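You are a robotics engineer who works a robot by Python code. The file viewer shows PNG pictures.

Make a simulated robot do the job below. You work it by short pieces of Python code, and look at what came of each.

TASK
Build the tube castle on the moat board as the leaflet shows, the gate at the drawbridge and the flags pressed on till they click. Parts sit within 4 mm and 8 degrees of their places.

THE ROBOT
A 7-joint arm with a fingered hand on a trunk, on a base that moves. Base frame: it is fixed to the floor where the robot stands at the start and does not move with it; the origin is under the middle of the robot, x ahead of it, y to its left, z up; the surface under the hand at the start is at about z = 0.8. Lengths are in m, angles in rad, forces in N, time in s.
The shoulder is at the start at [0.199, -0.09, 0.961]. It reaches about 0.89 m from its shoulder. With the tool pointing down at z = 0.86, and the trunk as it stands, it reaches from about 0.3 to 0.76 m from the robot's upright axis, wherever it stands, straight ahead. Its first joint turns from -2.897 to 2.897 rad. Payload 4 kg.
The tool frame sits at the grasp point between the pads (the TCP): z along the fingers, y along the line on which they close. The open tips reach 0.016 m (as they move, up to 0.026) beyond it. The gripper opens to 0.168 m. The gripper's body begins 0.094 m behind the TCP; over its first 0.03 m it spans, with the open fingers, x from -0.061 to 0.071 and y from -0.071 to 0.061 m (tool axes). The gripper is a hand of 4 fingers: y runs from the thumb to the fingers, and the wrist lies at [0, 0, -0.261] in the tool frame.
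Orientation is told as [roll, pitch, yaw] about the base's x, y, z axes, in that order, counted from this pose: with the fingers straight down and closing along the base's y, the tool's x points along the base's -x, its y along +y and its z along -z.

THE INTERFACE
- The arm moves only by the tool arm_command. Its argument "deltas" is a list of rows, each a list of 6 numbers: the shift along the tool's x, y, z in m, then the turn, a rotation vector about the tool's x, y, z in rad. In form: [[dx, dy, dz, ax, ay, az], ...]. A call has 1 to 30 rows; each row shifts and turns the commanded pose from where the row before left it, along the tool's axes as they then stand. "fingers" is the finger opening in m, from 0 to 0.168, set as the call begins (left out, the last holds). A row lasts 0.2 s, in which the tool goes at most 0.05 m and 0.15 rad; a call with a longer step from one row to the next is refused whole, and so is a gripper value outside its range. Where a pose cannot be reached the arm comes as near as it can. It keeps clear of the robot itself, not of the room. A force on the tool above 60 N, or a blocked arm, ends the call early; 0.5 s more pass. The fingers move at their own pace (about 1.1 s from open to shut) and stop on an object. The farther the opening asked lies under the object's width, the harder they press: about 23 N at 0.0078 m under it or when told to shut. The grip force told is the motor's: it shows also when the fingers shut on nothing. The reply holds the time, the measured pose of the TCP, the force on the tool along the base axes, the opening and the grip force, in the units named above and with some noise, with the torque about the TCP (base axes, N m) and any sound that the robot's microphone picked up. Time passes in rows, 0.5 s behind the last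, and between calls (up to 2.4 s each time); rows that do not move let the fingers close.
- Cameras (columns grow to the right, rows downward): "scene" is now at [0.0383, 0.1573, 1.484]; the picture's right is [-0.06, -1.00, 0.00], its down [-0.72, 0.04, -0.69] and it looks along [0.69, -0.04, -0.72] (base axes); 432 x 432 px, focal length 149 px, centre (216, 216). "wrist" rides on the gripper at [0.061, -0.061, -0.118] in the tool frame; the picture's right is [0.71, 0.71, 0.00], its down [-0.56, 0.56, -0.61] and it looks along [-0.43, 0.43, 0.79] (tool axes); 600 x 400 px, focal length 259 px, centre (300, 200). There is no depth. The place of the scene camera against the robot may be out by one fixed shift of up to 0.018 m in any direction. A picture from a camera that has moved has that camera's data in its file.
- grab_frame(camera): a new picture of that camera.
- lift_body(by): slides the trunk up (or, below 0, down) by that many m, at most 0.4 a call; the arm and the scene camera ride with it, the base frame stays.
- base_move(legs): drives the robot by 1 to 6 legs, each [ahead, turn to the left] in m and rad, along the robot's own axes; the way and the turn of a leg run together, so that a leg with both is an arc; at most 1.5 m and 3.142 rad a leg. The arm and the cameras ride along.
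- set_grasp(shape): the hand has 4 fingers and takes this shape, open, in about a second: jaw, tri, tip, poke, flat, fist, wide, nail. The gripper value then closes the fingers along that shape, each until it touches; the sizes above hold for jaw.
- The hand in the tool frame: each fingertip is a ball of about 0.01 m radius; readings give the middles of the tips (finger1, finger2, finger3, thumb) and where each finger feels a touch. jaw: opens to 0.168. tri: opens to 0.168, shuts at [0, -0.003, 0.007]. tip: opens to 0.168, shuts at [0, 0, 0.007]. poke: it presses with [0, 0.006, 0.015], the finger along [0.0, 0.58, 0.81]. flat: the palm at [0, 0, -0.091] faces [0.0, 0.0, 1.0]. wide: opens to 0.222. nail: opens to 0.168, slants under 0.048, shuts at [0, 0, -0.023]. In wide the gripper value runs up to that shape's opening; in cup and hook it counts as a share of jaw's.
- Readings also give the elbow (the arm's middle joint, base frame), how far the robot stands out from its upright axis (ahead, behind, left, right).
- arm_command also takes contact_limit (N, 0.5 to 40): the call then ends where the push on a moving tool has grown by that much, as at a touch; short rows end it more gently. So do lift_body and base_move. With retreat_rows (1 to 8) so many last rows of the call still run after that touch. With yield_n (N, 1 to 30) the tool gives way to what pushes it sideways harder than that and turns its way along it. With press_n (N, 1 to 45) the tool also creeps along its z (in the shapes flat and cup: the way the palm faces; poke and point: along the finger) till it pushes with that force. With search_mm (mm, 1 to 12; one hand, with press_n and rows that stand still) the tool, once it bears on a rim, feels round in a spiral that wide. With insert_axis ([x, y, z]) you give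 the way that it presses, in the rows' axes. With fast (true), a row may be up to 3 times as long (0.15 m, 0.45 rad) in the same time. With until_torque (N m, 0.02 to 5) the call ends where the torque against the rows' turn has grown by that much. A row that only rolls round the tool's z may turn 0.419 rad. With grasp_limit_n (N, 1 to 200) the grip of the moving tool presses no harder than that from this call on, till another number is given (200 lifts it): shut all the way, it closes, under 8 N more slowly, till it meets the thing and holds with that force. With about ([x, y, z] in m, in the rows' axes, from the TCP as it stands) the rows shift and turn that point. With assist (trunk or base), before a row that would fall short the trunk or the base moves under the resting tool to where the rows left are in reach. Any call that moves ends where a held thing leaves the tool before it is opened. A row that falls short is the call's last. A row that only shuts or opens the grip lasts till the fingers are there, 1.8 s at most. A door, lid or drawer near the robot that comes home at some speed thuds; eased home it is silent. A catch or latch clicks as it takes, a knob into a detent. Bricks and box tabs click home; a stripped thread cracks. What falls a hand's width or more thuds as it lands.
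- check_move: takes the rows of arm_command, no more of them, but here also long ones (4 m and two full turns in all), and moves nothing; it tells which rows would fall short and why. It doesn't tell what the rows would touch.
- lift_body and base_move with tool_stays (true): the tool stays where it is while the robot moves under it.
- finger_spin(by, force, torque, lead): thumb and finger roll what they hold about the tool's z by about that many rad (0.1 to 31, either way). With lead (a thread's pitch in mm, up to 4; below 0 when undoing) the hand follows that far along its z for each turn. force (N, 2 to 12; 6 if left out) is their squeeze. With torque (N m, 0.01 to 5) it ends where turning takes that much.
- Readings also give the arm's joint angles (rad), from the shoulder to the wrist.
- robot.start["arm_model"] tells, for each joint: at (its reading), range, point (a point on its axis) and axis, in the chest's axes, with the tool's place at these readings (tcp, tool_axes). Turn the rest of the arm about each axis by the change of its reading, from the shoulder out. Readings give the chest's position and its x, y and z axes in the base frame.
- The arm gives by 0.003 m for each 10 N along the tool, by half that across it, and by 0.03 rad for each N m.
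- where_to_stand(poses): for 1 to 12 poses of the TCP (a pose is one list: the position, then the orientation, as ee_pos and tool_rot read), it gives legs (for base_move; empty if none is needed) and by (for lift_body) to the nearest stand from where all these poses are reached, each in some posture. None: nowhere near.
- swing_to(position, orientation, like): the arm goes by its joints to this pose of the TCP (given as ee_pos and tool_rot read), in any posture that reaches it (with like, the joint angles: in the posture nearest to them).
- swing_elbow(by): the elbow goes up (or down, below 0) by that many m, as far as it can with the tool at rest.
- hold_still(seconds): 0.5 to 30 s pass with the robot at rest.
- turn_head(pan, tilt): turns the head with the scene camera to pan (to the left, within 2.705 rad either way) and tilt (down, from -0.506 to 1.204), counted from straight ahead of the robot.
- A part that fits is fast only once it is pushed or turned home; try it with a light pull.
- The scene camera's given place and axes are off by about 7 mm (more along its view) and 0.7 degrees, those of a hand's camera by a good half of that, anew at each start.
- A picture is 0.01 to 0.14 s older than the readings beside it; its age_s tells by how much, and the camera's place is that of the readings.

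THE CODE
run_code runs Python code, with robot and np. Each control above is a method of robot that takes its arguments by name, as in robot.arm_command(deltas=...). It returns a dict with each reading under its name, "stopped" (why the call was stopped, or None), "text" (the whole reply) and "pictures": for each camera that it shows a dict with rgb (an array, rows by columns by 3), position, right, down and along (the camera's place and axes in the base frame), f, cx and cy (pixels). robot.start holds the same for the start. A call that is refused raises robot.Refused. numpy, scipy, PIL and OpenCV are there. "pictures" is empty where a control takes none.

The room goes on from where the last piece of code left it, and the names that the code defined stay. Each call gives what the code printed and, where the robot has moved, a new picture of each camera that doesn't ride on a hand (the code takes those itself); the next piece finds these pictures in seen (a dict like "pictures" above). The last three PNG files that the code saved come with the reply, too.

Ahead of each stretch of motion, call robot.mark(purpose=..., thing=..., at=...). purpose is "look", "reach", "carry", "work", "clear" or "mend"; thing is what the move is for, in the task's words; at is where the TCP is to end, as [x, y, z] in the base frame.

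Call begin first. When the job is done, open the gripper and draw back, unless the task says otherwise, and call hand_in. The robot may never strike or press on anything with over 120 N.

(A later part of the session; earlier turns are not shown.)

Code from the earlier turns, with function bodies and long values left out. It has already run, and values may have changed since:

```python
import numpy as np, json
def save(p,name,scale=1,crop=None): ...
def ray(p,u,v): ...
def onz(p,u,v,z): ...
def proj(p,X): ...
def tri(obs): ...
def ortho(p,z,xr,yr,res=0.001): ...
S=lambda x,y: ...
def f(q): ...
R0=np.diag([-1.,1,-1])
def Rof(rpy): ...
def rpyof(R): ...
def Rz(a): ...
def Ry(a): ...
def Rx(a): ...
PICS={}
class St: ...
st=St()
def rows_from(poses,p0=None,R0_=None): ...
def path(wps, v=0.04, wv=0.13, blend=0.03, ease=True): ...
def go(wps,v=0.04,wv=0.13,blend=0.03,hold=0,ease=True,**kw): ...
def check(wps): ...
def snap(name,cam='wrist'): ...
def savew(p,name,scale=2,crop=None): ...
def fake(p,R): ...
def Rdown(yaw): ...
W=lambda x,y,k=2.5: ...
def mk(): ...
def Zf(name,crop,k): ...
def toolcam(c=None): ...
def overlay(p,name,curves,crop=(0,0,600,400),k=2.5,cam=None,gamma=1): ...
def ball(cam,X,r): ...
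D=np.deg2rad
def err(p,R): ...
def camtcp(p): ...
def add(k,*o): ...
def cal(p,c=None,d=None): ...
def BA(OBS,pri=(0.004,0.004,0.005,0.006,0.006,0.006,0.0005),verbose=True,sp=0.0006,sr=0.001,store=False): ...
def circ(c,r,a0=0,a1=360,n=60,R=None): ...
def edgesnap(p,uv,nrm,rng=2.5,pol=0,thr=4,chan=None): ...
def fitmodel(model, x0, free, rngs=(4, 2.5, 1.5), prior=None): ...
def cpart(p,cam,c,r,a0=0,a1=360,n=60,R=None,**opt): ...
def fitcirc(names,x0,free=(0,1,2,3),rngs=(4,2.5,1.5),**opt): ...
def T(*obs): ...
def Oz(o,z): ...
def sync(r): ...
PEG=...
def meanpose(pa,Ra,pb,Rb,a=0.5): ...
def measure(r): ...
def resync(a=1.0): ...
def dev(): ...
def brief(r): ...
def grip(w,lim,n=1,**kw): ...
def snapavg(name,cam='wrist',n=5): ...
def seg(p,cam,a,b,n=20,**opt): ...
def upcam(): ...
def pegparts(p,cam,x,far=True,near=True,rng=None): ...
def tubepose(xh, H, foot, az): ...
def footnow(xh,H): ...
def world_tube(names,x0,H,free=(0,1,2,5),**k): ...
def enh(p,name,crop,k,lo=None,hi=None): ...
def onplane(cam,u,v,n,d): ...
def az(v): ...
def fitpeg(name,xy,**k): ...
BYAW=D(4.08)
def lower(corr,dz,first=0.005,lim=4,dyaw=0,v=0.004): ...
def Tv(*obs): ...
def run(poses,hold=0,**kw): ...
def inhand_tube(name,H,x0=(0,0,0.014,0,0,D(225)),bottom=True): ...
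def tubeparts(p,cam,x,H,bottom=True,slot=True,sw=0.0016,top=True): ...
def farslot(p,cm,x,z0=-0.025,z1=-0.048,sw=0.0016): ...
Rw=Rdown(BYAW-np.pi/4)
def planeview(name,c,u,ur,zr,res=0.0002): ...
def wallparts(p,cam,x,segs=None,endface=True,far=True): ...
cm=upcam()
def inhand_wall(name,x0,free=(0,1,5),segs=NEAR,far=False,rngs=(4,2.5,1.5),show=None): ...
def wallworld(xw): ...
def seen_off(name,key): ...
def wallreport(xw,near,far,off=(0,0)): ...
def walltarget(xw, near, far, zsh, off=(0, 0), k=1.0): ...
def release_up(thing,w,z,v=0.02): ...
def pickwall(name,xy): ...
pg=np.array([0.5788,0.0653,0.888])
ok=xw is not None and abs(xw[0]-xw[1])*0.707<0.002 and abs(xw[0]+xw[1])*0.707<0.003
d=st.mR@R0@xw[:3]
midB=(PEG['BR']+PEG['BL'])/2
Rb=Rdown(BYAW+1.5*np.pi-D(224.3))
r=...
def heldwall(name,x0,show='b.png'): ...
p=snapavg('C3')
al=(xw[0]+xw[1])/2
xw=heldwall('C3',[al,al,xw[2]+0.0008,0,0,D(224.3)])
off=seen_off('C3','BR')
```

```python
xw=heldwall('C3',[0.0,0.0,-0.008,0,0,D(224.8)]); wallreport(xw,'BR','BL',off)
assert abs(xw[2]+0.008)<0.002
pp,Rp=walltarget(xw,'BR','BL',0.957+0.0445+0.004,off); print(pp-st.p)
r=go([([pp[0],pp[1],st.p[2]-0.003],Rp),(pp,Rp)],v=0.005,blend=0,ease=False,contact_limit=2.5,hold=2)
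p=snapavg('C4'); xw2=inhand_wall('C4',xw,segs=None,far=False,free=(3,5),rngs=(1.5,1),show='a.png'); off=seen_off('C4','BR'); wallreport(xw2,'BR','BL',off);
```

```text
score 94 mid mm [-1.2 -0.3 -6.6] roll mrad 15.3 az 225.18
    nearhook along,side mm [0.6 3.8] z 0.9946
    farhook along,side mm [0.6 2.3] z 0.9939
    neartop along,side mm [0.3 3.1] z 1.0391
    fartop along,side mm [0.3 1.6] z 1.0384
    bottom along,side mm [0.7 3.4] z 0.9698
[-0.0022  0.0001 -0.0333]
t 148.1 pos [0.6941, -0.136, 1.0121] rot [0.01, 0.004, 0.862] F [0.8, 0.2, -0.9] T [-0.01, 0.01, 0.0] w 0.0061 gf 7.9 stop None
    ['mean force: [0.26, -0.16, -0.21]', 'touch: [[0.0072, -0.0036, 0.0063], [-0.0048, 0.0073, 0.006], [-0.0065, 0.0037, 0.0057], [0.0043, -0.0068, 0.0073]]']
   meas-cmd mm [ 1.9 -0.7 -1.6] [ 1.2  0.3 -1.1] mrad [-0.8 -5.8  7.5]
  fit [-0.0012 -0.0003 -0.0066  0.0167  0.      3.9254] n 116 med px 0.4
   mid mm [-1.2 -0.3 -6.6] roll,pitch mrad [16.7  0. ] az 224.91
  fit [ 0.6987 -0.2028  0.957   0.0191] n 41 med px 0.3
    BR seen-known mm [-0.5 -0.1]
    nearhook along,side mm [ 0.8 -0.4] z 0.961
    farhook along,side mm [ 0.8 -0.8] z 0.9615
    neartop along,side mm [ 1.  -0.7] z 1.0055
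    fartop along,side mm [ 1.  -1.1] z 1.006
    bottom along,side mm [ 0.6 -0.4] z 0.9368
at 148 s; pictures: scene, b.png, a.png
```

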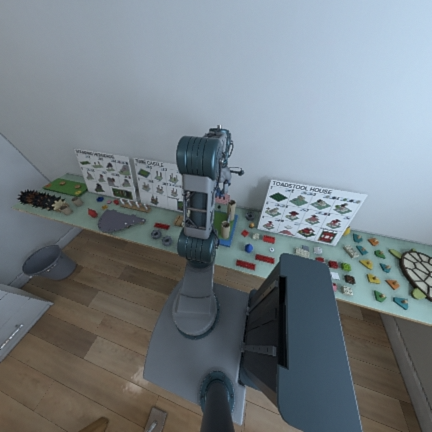

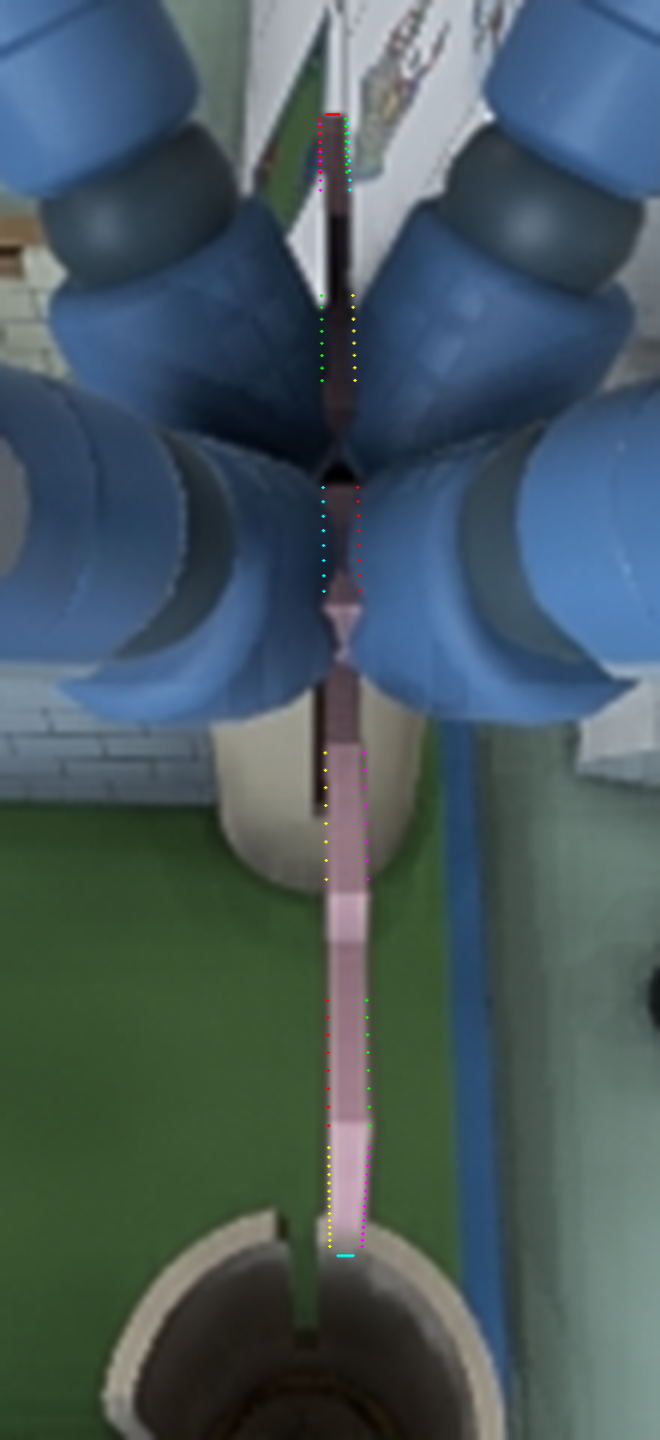

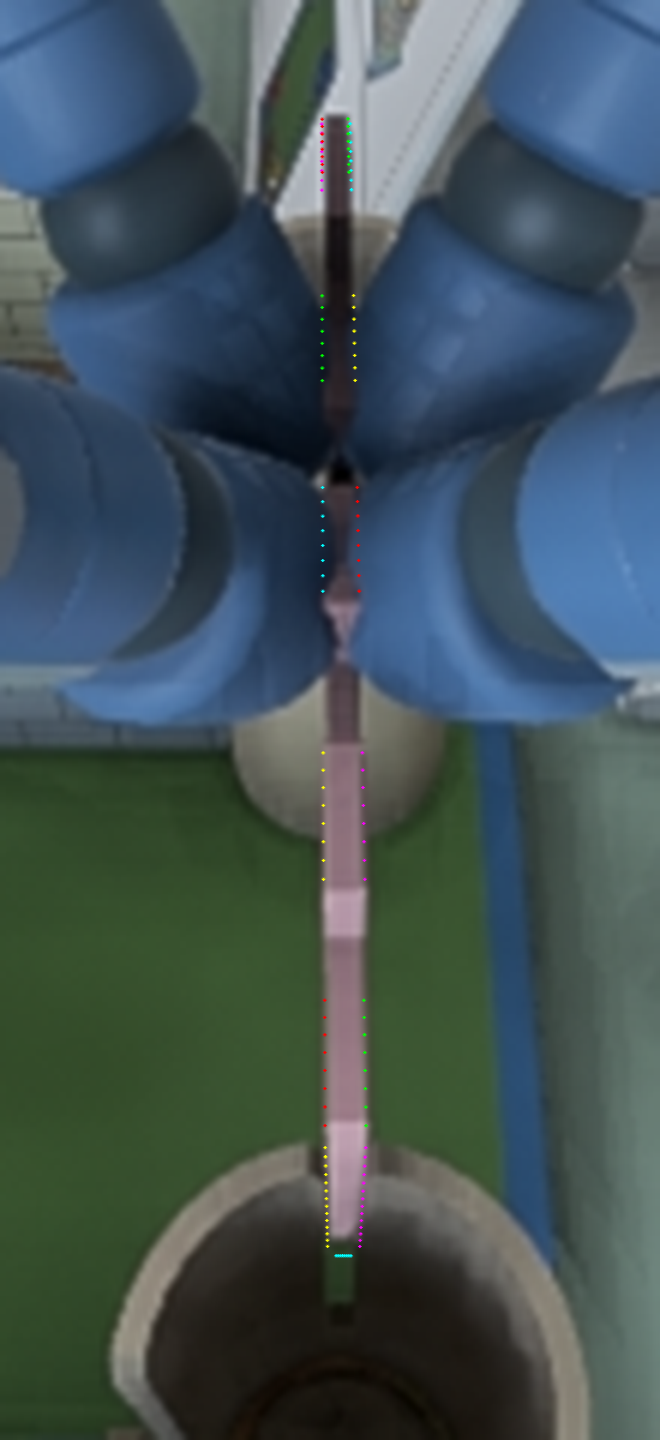

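```python
xw=inhand_wall('C4',[0.0001,0.0006,-0.008,0.012,0,D(224.7)],segs=None,far=True,free=(0,1,2,3,5),rngs=(1.5,1),show='a.png'); o,u,n,m=wallreport(xw,'BR','BL',off)
e=(o['nearhook'][:2]+o['farhook'][:2])/2; corr=-(e[0]*u+e[1]*n); print(corr)
assert np.linalg.norm(corr)<0.0025
r=go([(st.p+[corr[0],corr[1],-0.004],None),(st.p+[corr[0],corr[1],0.888-o['neartop'][2]],None)],v=0.005,blend=0,ease=False,contact_limit=3)
p=snapavg('C5'); wallreport(xw,'BR','BL'); savew(p,'b.png',2.5)
```

```text
fit [ 0.0003  0.0009 -0.0083  0.0226  0.      3.923 ] n 134 med px 0.17
   mid mm [ 0.3  0.9 -8.3] roll,pitch mrad [22.6  0. ] az 224.77
    nearhook along,side mm [-1.2 -0.1] z 0.9593
    farhook along,side mm [-1.2 -0.2] z 0.9598
    neartop along,side mm [-1.  -0.7] z 1.0038
    fartop along,side mm [-1.  -0.8] z 1.0043
    bottom along,side mm [-1.3  0.2] z 0.9351
[ 0.0002 -0.0012]
t 153.6 pos [0.6942, -0.1372, 0.9006] rot [0.01, 0.004, 0.862] F [-0.2, 0.2, 0.8] T [0.0, 0.02, 0.01] w 0.0062 gf 7.4 stop stopped in row 24: the force on the tool changed by as much as was asked; the commanded pose now lies on the row's line, as far along as the tool got
    ['touch: [[0.0071, -0.0037, 0.0065], [-0.0043, 0.0073, 0.0056], [-0.0072, 0.0033, 0.0066], [0.004, -0.007, 0.0068]]', "stopped in row 24: the force on the tool changed by as much as was asked; the commanded pose now lies on the row's line, as far along as the tool got"]
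   meas-cmd mm [ 1.7 -0.7  0.4] [ 0.8 -0.6 -0.4] mrad [-0.8 -6.   8.3]
    nearhook along,side mm [ 0.5 -0.7] z 0.8472
    farhook along,side mm [ 0.5 -0.9] z 0.8477
    neartop along,side mm [ 0.7 -1.3] z 0.8917
    fartop along,side mm [ 0.7 -1.5] z 0.8922
    bottom along,side mm [ 0.4 -0.5] z 0.823
at 154 s; pictures: scene, a.png, b.png
```

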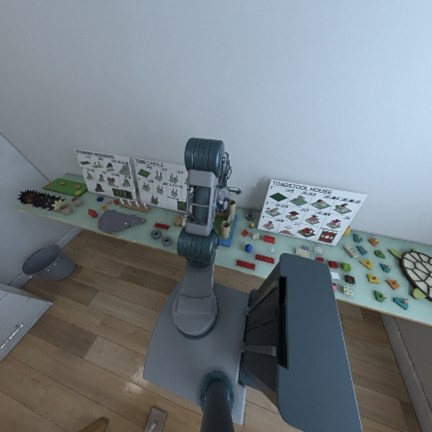

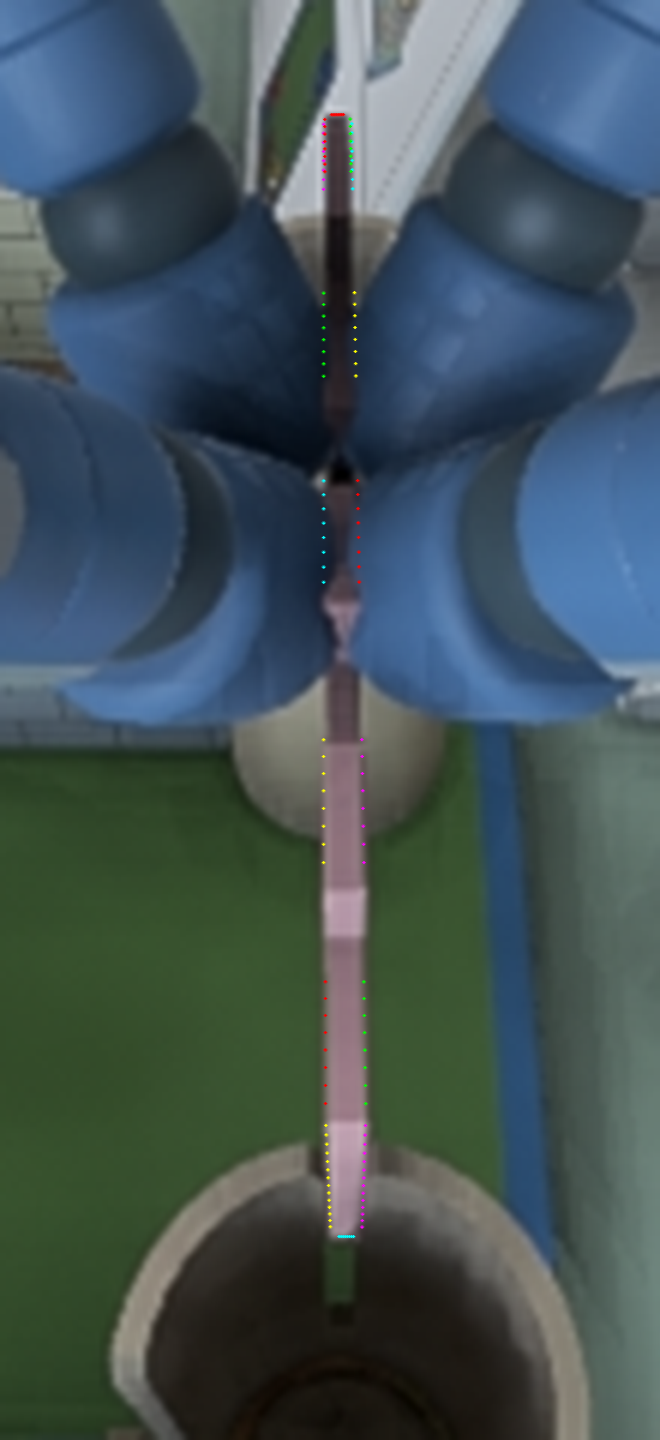

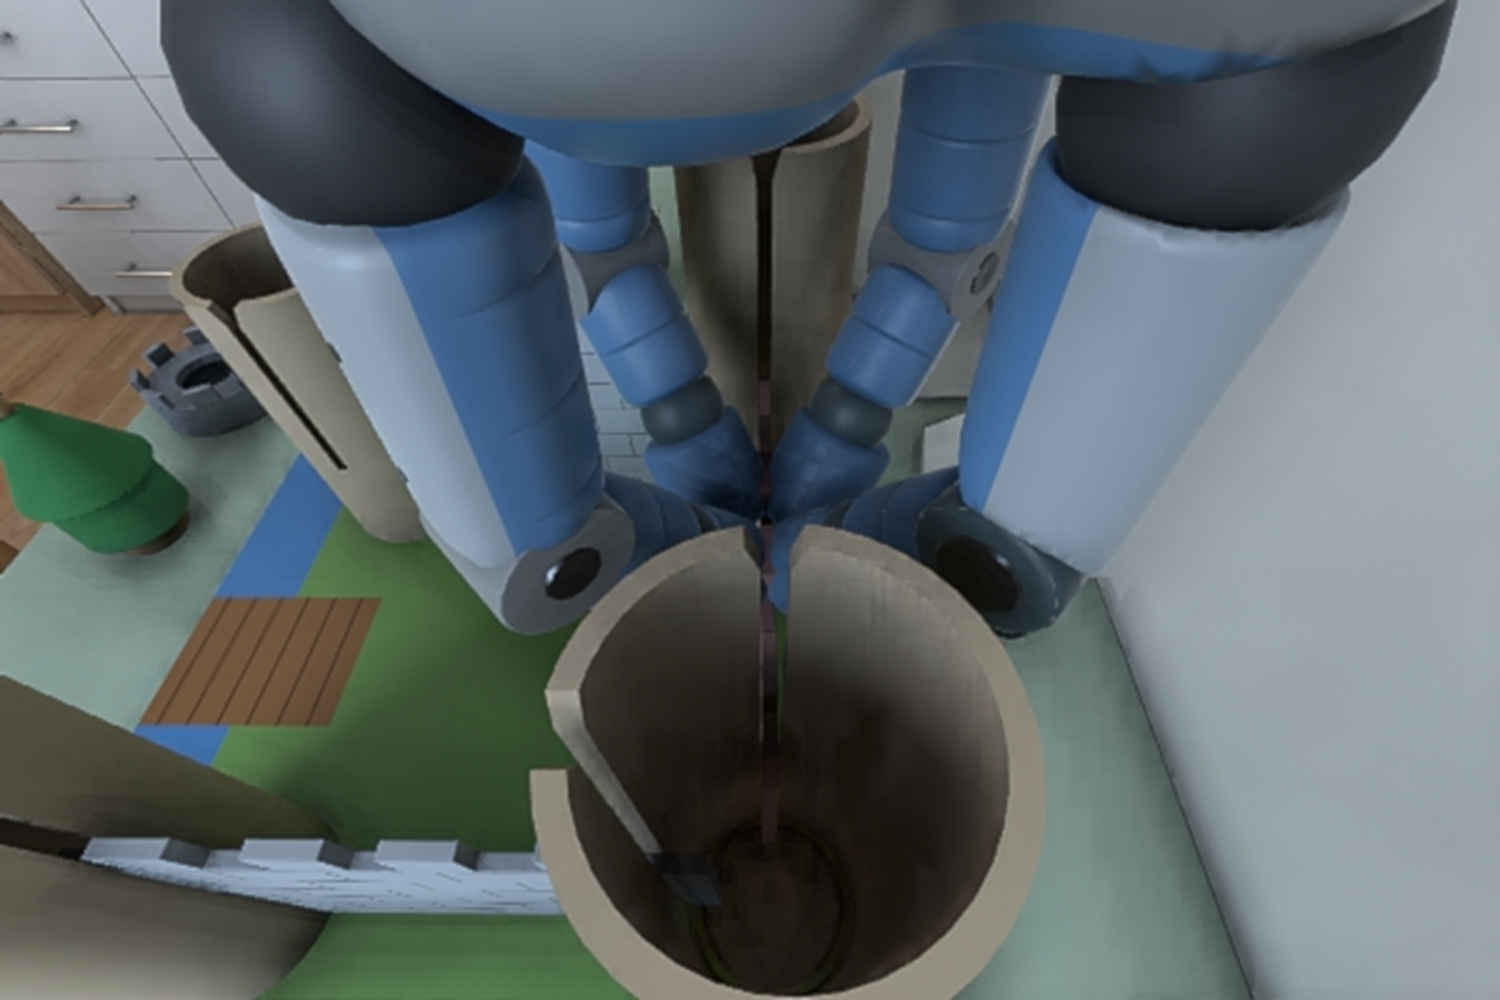

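```python
robot.mark(purpose='clear',thing='red back wall',at=[st.p[0],st.p[1],0.99])
r=grip(0.026,7.5)
r=go([([st.p[0],st.p[1],0.98],None)],v=0.025,ease=False)
pg=np.array([0.5815,0.0333,0.888])
robot.mark(purpose='reach',thing='gate wall',at=list(pg))
r=go([([st.p[0],st.p[1],1.005],None),([0.62,-0.06,1.005],Rdown(D(0))),(pg+[0,0,0.085],Rw),(pg+[0,0,0.026],Rw)],blend=0.02,v=0.035,hold=3)
def pickwall(name,xy,k=0.6):
    U=st.mR@R0; x0=np.r_[U.T@(np.r_[xy,0.8787]-st.mp),0,0,D(225)]
    xw=inhand_wall(name,x0,segs=None,far=False,free=(0,1,5)); d=U@xw[:3]; print('   wall at',st.mp+d)
    d[:2]+=(1-k)*(st.mp-st.p)[:2]
    r=go([(st.p+[d[0],d[1],-0.002],None),(st.p+[d[0],d[1],d[2]+0.0085],None)],v=0.004,blend=0,ease=False,contact_limit=3,hold=1)
    if r['stopped']: return None
    W_=st.mp*0+PICS[name]['tcp']+U@xw[:3]
    p=snapavg(name+'b'); U=st.mR@R0
    return inhand_wall(name+'b',np.r_[U.T@(W_-st.mp),0,0,xw[5]],segs=None,far=False,free=(0,1,5),show='b.png')
p=snapavg('C6'); xw=pickwall('C6',pg[:2])
```

```text
t 154.9 pos [0.6943, -0.1374, 0.9005] rot [0.01, 0.004, 0.862] F [0.1, 0.0, 0.4] T [0.01, 0.01, -0.06] w 0.0271 gf 0.0 stop None
    ['mean force: [-0.28, 0.13, 0.39]']
   meas-cmd mm [ 1.8 -0.9  0.3] [ 0.9 -0.7 -0.4] mrad [-0.7 -5.9  8.2]
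    tips [[0.0225, 0.0003, 0.0067], [0.0003, 0.0229, 0.006], [-0.0231, -0.0002, 0.006], [0.0003, -0.0233, 0.0068]]
t 156.2 pos [0.6927, -0.1388, 0.9791] rot [0.01, 0.002, 0.862] F [0.3, 0.6, 1.1] T [0.01, 0.04, -0.02] w 0.0272 gf 0.1 stop None
   meas-cmd mm [ 0.2 -2.3 -0.9] [-1.  -3.6 -0.2] mrad [ 0.2 -6.6  7.5]
t 160.0 pos [0.5813, 0.0299, 0.9151] rot [0.002, -0.004, -0.712] F [-0.5, 0.0, 0.4] T [-0.01, -0.02, 0.0] w 0.0272 gf 0.1 stop None
    ['mean force: [0.19, 0.33, -0.33]']
   meas-cmd mm [-0.2 -3.4  1.1] [ 0.3 -1.6  1.1] mrad [-0.  -4.7  2.4]
  fit [-0.0015  0.0011 -0.0364  0.      0.      3.924 ] n 132 med px 0.16
   mid mm [ -1.5   1.1 -36.4] roll,pitch mrad [0. 0.] az 224.83
   wall at [0.5813 0.0327 0.8787]
t 162.0 pos [0.5836, 0.0334, 0.8856] rot [0.002, -0.004, -0.712] F [0.0, -0.7, 0.2] T [0.0, 0.02, 0.02] w 0.0272 gf 0.0 stop None
   meas-cmd mm [ 2.3 -0.8 -0.5] [ 2.1 -0.5  0.8] mrad [-0.6 -4.8  2. ]
  fit [-0.002  -0.0018 -0.0075  0.      0.      3.9245] n 132 med px 0.19
   mid mm [-2.  -1.8 -7.5] roll,pitch mrad [0. 0.] az 224.86
at 162 s; pictures: scene, b.png
```

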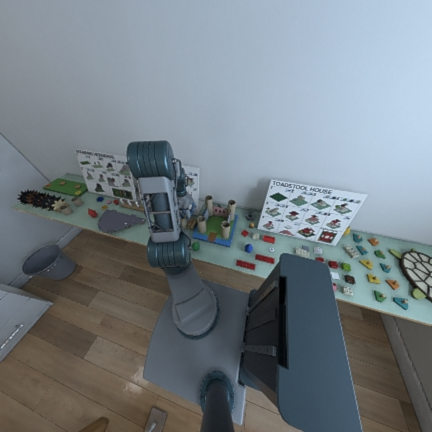

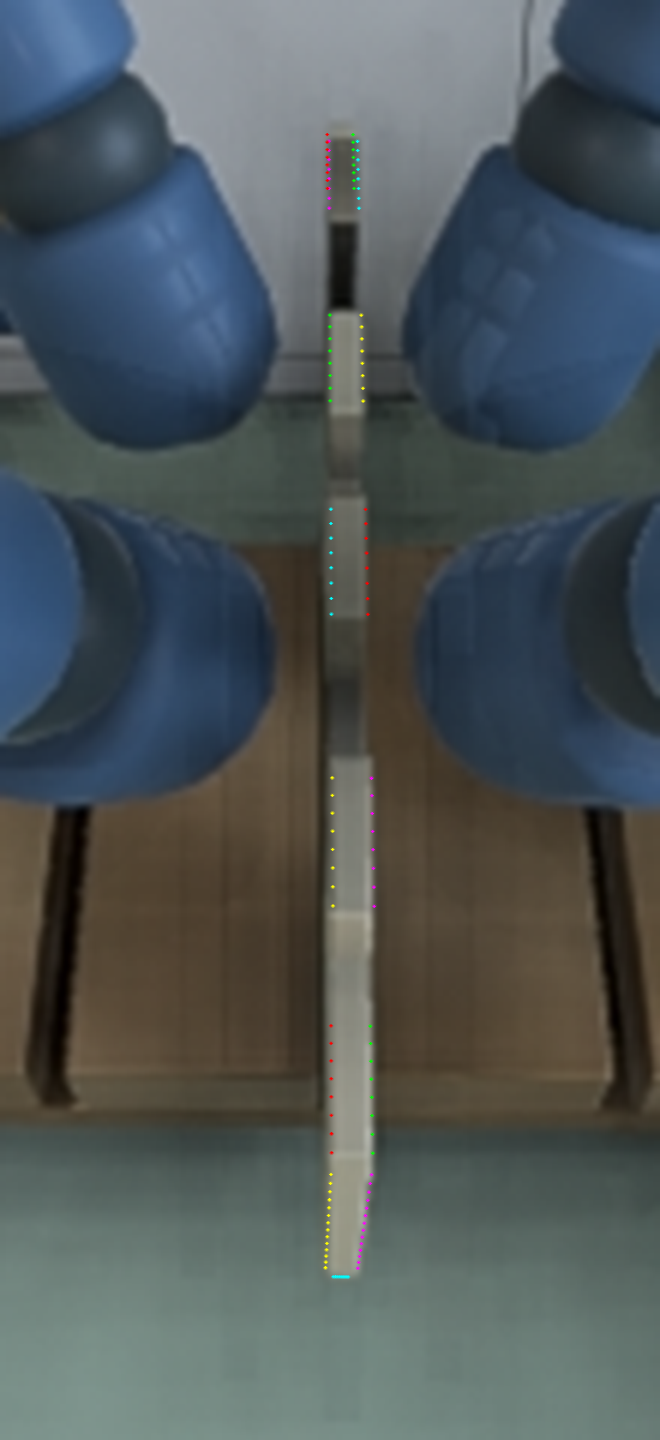

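```python
r=go([(st.p+[-0.002,-0.0002,0],None)])
r=grip(0.0,7.5)
midF=(PEG['FR']+PEG['FL'])/2; Rf=Rdown(BYAW+0.5*np.pi-D(224.5))
robot.mark(purpose='carry',thing='gate wall',at=[*midF,0.9])
r=go([(st.p+[0,0,0.025],None)],v=0.012,ease=False)
r=go([(st.p+[-0.005,0,0.105],Rdown(D(-55))),([0.555,-0.10,1.03],Rdown(D(-110))),([*midF,1.03],Rf),([*midF,1.009],Rf)],blend=0.04,hold=3); print(r['joint angles'])
p=snapavg('C7'); xw=heldwall('C7',[-0.0005,-0.0005,-0.0068,0,0,D(224.5)]); savew(p,'a.png',2.5)
off=seen_off('C7','FL'); wallreport(xw,'FL','FR',off);
```

```text
t 162.6 pos [0.5816, 0.0331, 0.8866] rot [0.004, -0.004, -0.712] F [0.1, 0.2, -0.6] T [0.0, -0.02, 0.01] w 0.0272 gf 0.0 stop None
   meas-cmd mm [ 2.3 -0.9  0.5] [ 2.4 -1.8 -0.3] mrad [ 0.9 -6.4  2.1]
t 163.9 pos [0.5816, 0.0331, 0.8869] rot [0.004, -0.004, -0.712] F [0.1, 0.1, -0.3] T [0.0, -0.01, 0.01] w 0.0082 gf 8.1 stop None
    ['mean force: [0.01, 0.18, 0.27]', 'touch: [[0.0091, -0.0059, 0.0077], [-0.0067, 0.0094, 0.0064], [-0.0073, 0.0052, 0.0071], [0.005, -0.0073, 0.0063]]']
   meas-cmd mm [ 2.3 -0.9  0.8] [ 2.4 -1.8 -0.1] mrad [ 0.8 -6.4  2.1]
    tips [[0.0155, -0.0004, 0.0071], [-0.0005, 0.0143, 0.0072], [-0.0125, 0.0006, 0.0073], [-0.0004, -0.0138, 0.0067]]
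t 164.9 pos [0.5797, 0.0307, 0.9115] rot [0.004, -0.004, -0.712] F [-0.1, -0.1, -0.3] T [0.01, -0.04, 0.0] w 0.0067 gf 7.1 stop None
    ['touch: [[0.0064, -0.0044, 0.0068], [-0.0044, 0.0075, 0.0062], [-0.0073, 0.0029, 0.0061], [0.0041, -0.0062, 0.0057]]']
   meas-cmd mm [ 0.4 -3.3  0.4] [ 0.8 -1.3 -0.7] mrad [ 0.6 -5.9  2.2]
t 169.0 pos [0.5618, -0.1466, 1.009] rot [0.002, 0.001, -2.271] F [-0.2, -0.3, 0.4] T [-0.02, -0.03, 0.04] w 0.0052 gf 7.5 stop None
    ['mean force: [-0.09, 0.09, -0.31]', 'touch: [[0.0071, -0.0039, 0.007], [-0.0039, 0.006, 0.0068], [-0.0077, 0.0031, 0.0056], [0.0046, -0.0061, 0.0066]]']
   meas-cmd mm [ 1.7 -1.4  0. ] [ 1.6  1.5 -1.5] mrad [-0.8 -2.9  5.5]
[0.846, 0.901, -0.124, 2.154, 0.0, 1.11, 0.588]
   score 125 mid mm [-0.2  0.6 -7.8] roll mrad 3.3 az 224.43
  fit [ 0.5559 -0.0777  0.922   0.0191] n 45 med px 0.22
    FL seen-known mm [ 0.6 -0. ]
    nearhook along,side mm [-0.3 -1.4] z 0.9559
    farhook along,side mm [-0.3 -1.9] z 0.956
    neartop along,side mm [-0.3 -1.4] z 1.0004
    fartop along,side mm [-0.3 -1.9] z 1.0005
    bottom along,side mm [-0.4 -1.6] z 0.9315
at 169 s; pictures: scene, b.png, a.png
```

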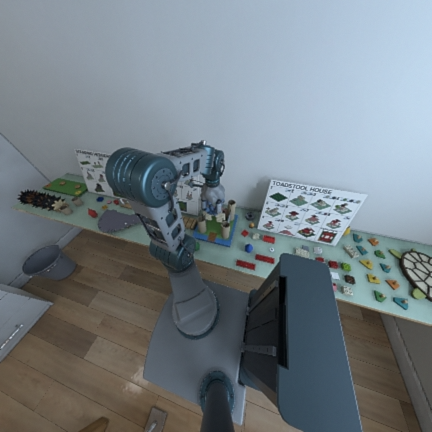

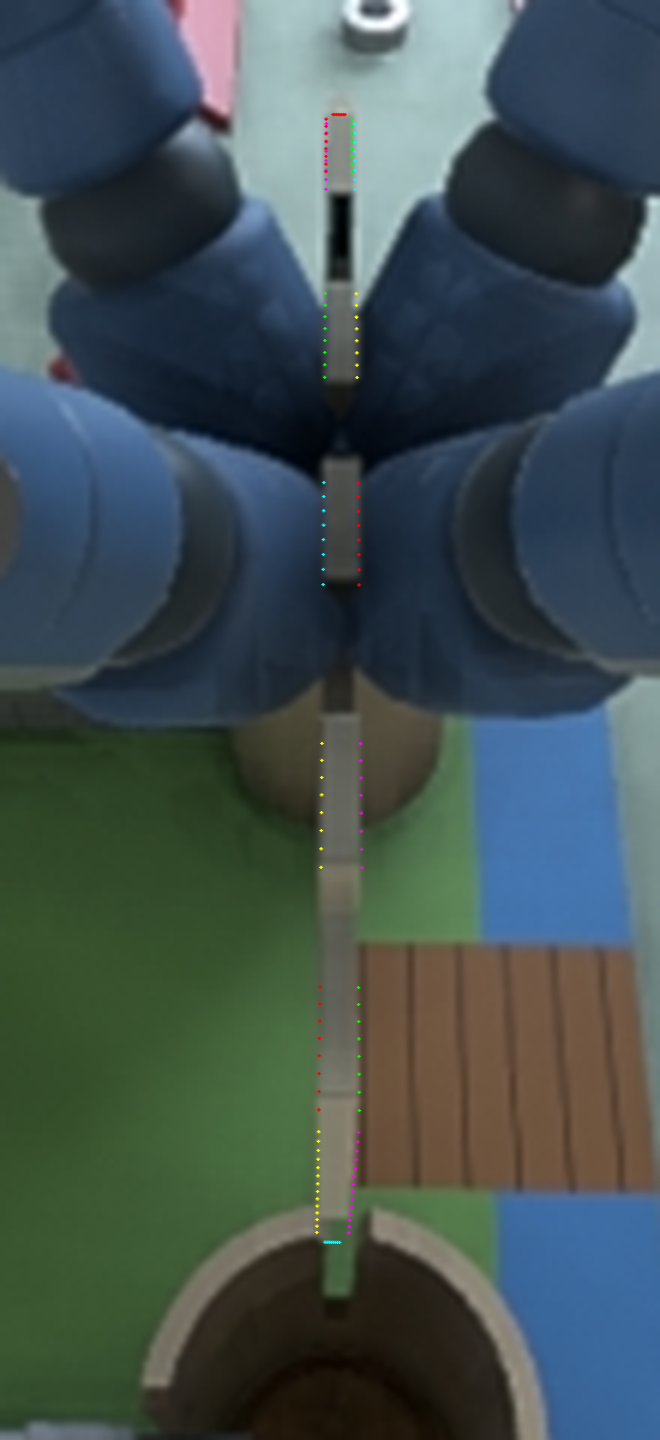

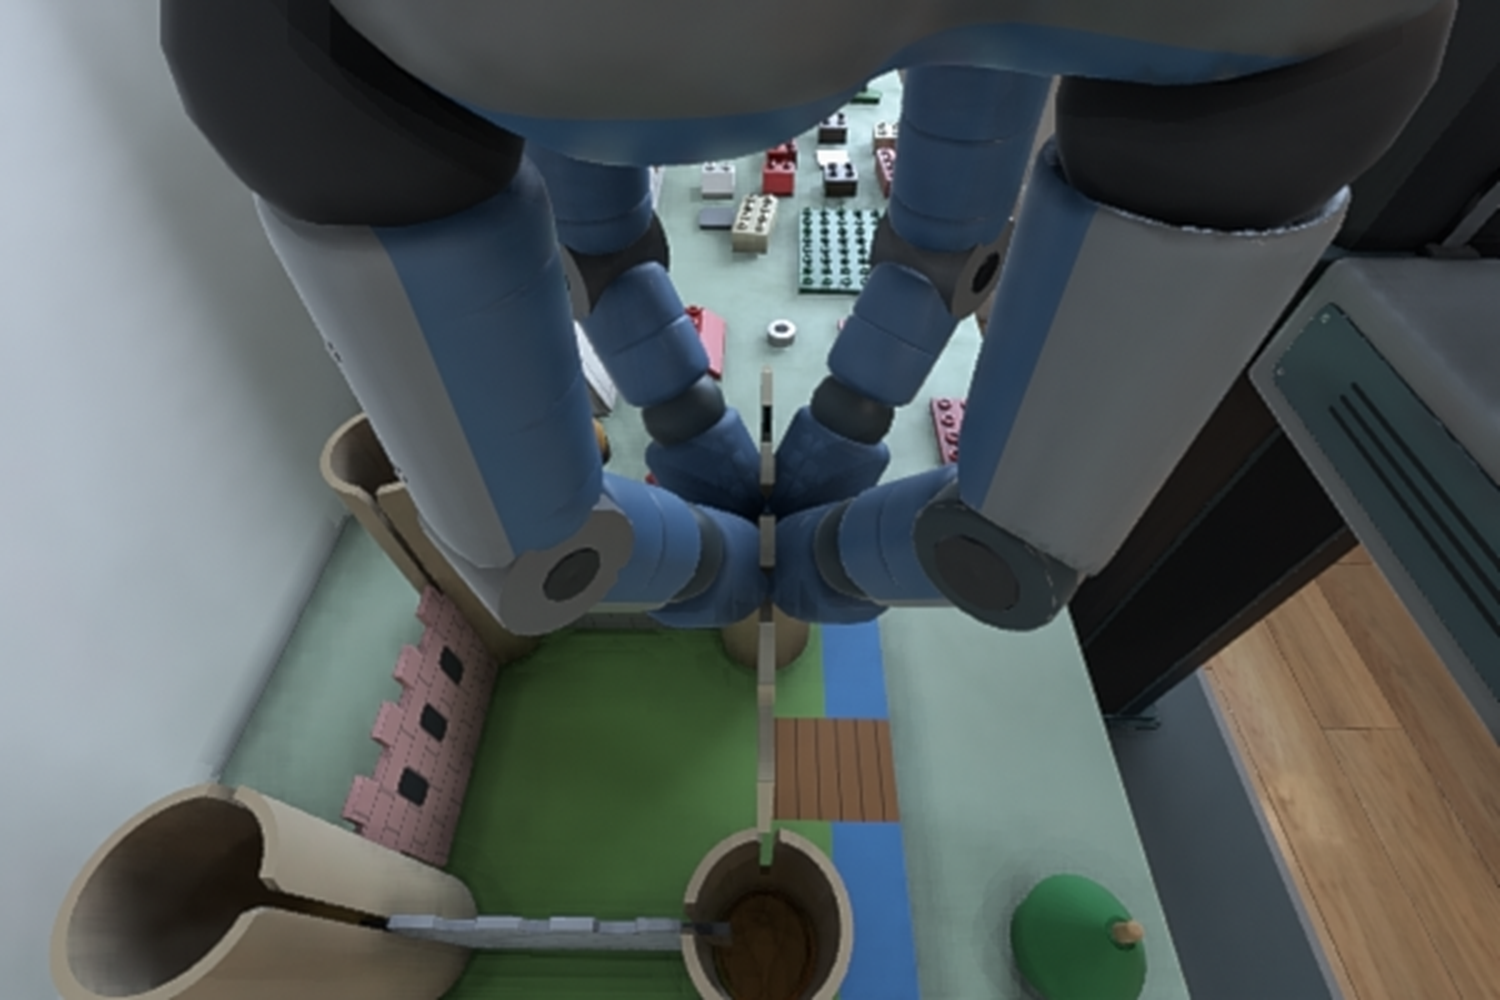

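```python
xw=inhand_wall('C7',[0.0014,0.0022,-0.0072,0.003,0,D(224.4)],segs=None,far=True,free=(0,1,2,3,5),rngs=(1.5,1),show='a.png'); wallreport(xw,'FL','FR',off)
assert abs(xw[2]+0.007)<0.002
pp,Rp=walltarget(xw,'FL','FR',0.922+0.0445-0.002,off); print(pp-st.p)
r=go([([pp[0],pp[1],st.p[2]-0.003],Rp),(pp,Rp)],v=0.005,blend=0,ease=False,contact_limit=2.5,hold=2)
p=snapavg('C8'); xw=inhand_wall('C8',xw,segs=None,far=True,free=(0,1,2,3,5),rngs=(1.5,1),show='b.png'); off=seen_off('C8','FL'); o,u,n,m=wallreport(xw,'FL','FR',off)
```

```text
fit [ 0.0016  0.0023 -0.0099  0.0035  0.      3.9175] n 135 med px 0.16
   mid mm [ 1.6  2.3 -9.9] roll,pitch mrad [3.5 0. ] az 224.46
    nearhook along,side mm [-2.8 -1.3] z 0.9539
    farhook along,side mm [-2.8 -1.8] z 0.954
    neartop along,side mm [-2.8 -1.4] z 0.9984
    fartop along,side mm [-2.8 -1.9] z 0.9985
    bottom along,side mm [-2.9 -1.6] z 0.9294
Traceback (most recent call last):
  File "code74", line 3, in <module>
    assert abs(xw[2]+0.007)<0.002
           ^^^^^^^^^^^^^^^^^^^^^^
AssertionError
at 169 s; pictures: a.png
```

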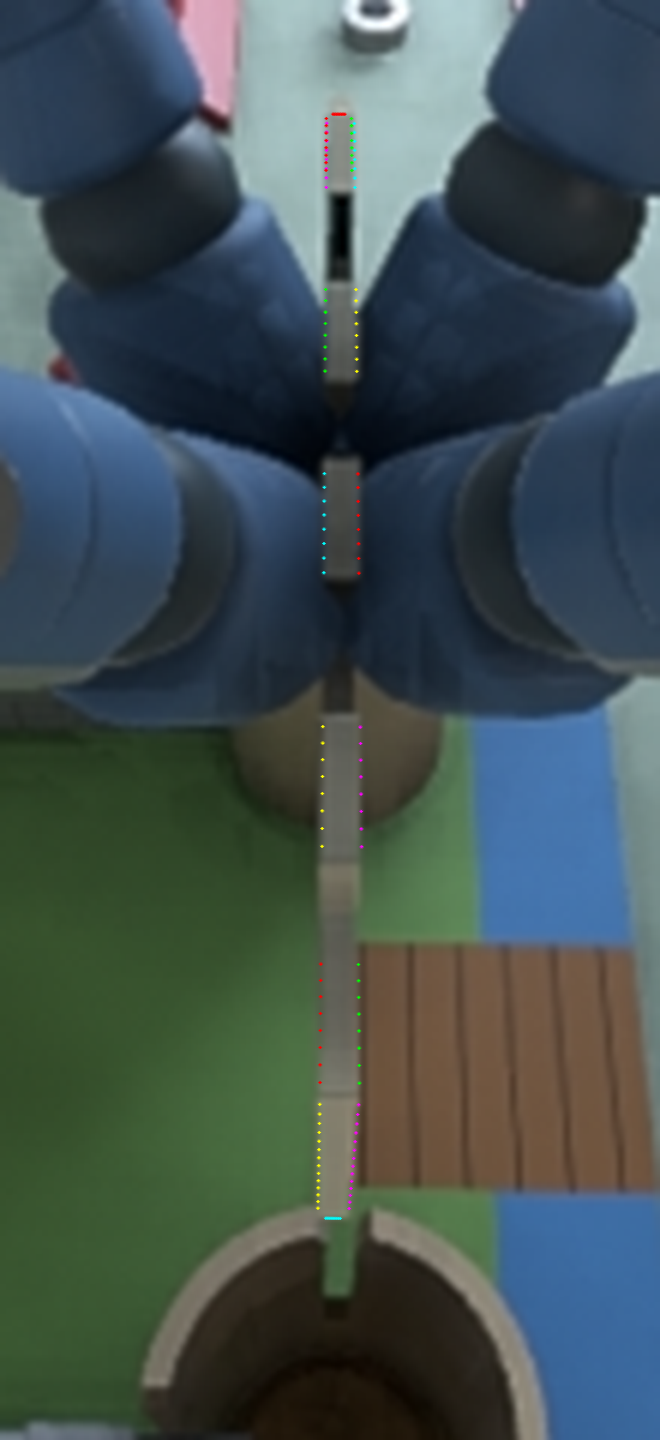

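```python
xw=inhand_wall('C7',[0.0012,0.0019,-0.0072,0.003,0,D(224.4)],segs=None,far=False,free=(0,1,3,5),rngs=(1.5,1)); wallreport(xw,'FL','FR',off)
pp,Rp=walltarget(xw,'FL','FR',0.922+0.0445-0.002,off); print(pp-st.p)
r=go([([pp[0],pp[1],st.p[2]-0.003],Rp),(pp,Rp)],v=0.005,blend=0,ease=False,contact_limit=2.5,hold=2)
p=snapavg('C8'); xw=inhand_wall('C8',xw,segs=None,far=False,free=(0,1,3,5),rngs=(1.5,1),show='b.png'); off=seen_off('C8','FL'); o,u,n,m=wallreport(xw,'FL','FR',off)
```

```text
fit [ 0.0012  0.002  -0.0072  0.0044  0.      3.9171] n 130 med px 0.19
   mid mm [ 1.2  2.  -7.2] roll,pitch mrad [4.4 0. ] az 224.44
    nearhook along,side mm [-2.3 -1.3] z 0.9565
    farhook along,side mm [-2.3 -1.8] z 0.9566
    neartop along,side mm [-2.3 -1.4] z 1.001
    fartop along,side mm [-2.3 -1.9] z 1.0011
    bottom along,side mm [-2.3 -1.5] z 0.9321
[-0.0018  0.0021 -0.0366]
t 171.5 pos [0.56, -0.1453, 0.9714] rot [0.001, 0.002, -2.28] F [0.0, -0.8, -0.6] T [0.02, -0.01, 0.02] w 0.0066 gf 7.8 stop None
    ['mean force: [0.04, 0.22, -0.1]', 'touch: [[0.0084, -0.0043, 0.0061], [-0.0041, 0.0074, 0.0057], [-0.0065, 0.0035, 0.0061], [0.0028, -0.0062, 0.0066]]']
   meas-cmd mm [ 1.7 -2.2 -1. ] [ 1.7 -0.2 -0.6] mrad [-1.3 -2.3  1.1]
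  fit [-0.0009  0.0001 -0.0072 -0.0061  0.      3.9129] n 122 med px 0.28
   mid mm [-0.9  0.1 -7.2] roll,pitch mrad [-6.1  0. ] az 224.19
  fit [ 0.5561 -0.0781  0.922   0.0191] n 49 med px 0.19
    FL seen-known mm [ 0.8 -0.4]
    nearhook along,side mm [ 2.  -0.8] z 0.9199
    farhook along,side mm [2.  0.1] z 0.9199
    neartop along,side mm [ 2.  -0.3] z 0.9644
    fartop along,side mm [2.  0.5] z 0.9644
    bottom along,side mm [ 2.  -0.6] z 0.8954
at 171 s; pictures: scene, b.png
```

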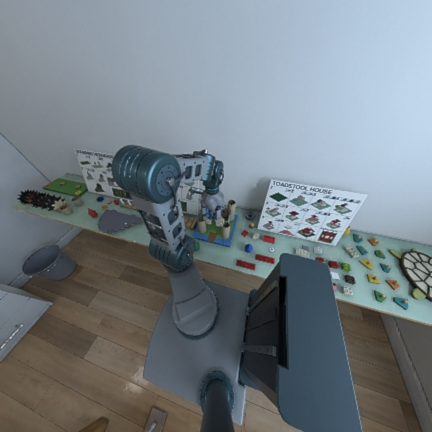

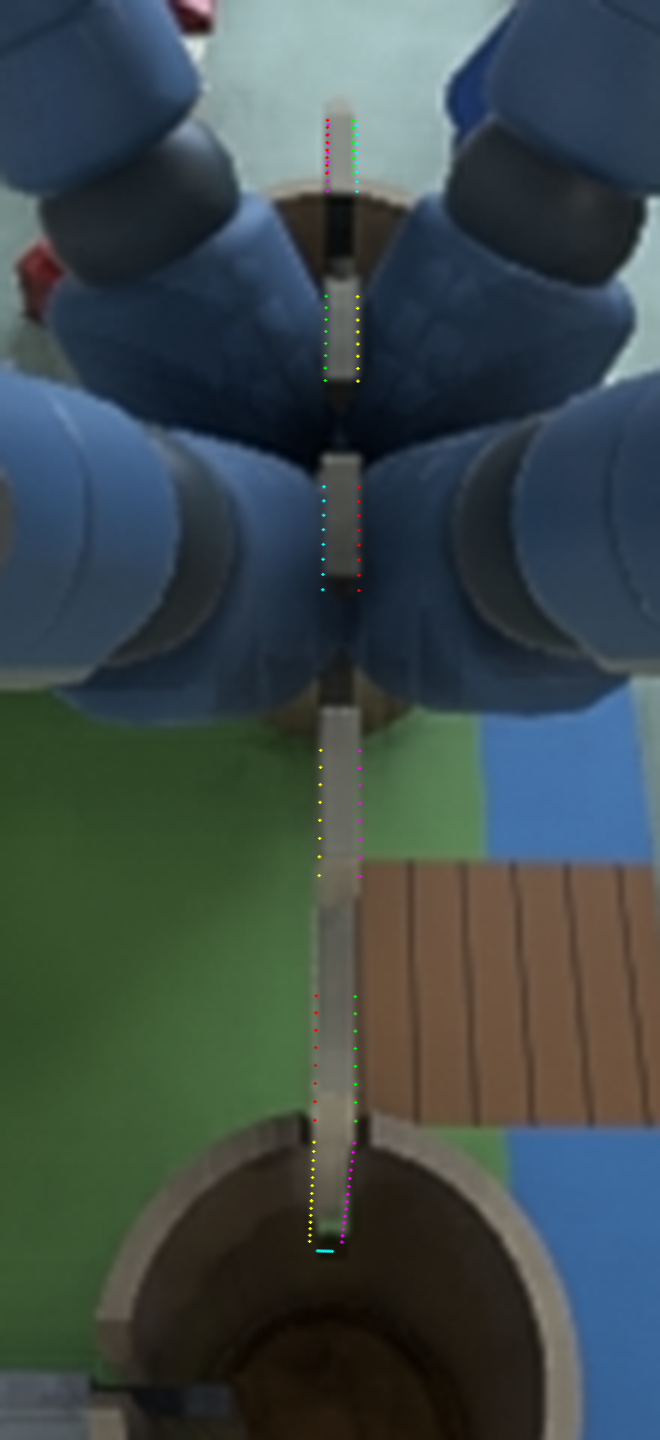

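```python
xw=np.array([0.0013,0.0022,-0.007,0.0,0,D(224.3)]); o,u,n,m=wallreport(xw,'FL','FR',off)
e=(o['nearhook'][:2]+o['farhook'][:2])/2; corr=-(e[0]*u+e[1]*n)*0.8; print(corr)
r=go([(st.p+[corr[0],corr[1],-0.004],None),(st.p+[corr[0],corr[1],0.888-o['neartop'][2]],None)],v=0.005,blend=0,ease=False,contact_limit=3)
p=snapavg('C9'); wallreport(xw,'FL','FR'); savew(p,'b.png',2.5)
savew(PICS['F'],'a.png',9,(0,55,140,250))
```

```text
nearhook along,side mm [-1.1 -0.4] z 0.9201
    farhook along,side mm [-1.1  0.3] z 0.9201
    neartop along,side mm [-1.1 -0.2] z 0.9646
    fartop along,side mm [-1.1  0.5] z 0.9646
    bottom along,side mm [-1.1 -0.1] z 0.8956
[-0.0001  0.0009]
t 175.5 pos [0.561, -0.1446, 0.8981] rot [0.003, 0.002, -2.28] F [-0.4, 0.6, 2.6] T [0.0, 0.02, -0.01] w 0.0058 gf 8.3 stop stopped in row 16: the force on the tool changed by as much as was asked; the commanded pose now lies on the row's line, as far along as the tool got
    ['touch: [[0.0068, -0.0044, 0.0054], [-0.004, 0.006, 0.0061], [-0.0073, 0.003, 0.0058], [0.004, -0.0056, 0.0067]]', "stopped in row 16: the force on the tool changed by as much as was asked; the commanded pose now lies on the row's line, as far along as the tool got"]
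   meas-cmd mm [ 2.8 -2.4  0.3] [ 2.1  0.2 -0.3] mrad [-1.7 -2.   1. ]
    nearhook along,side mm [-0.7 -1.9] z 0.8463
    farhook along,side mm [-0.7 -1.2] z 0.8464
    neartop along,side mm [-0.6 -1.7] z 0.8908
    fartop along,side mm [-0.6 -1. ] z 0.8909
    bottom along,side mm [-0.7 -1.6] z 0.8218
at 175 s; pictures: scene, b.png, a.png
```

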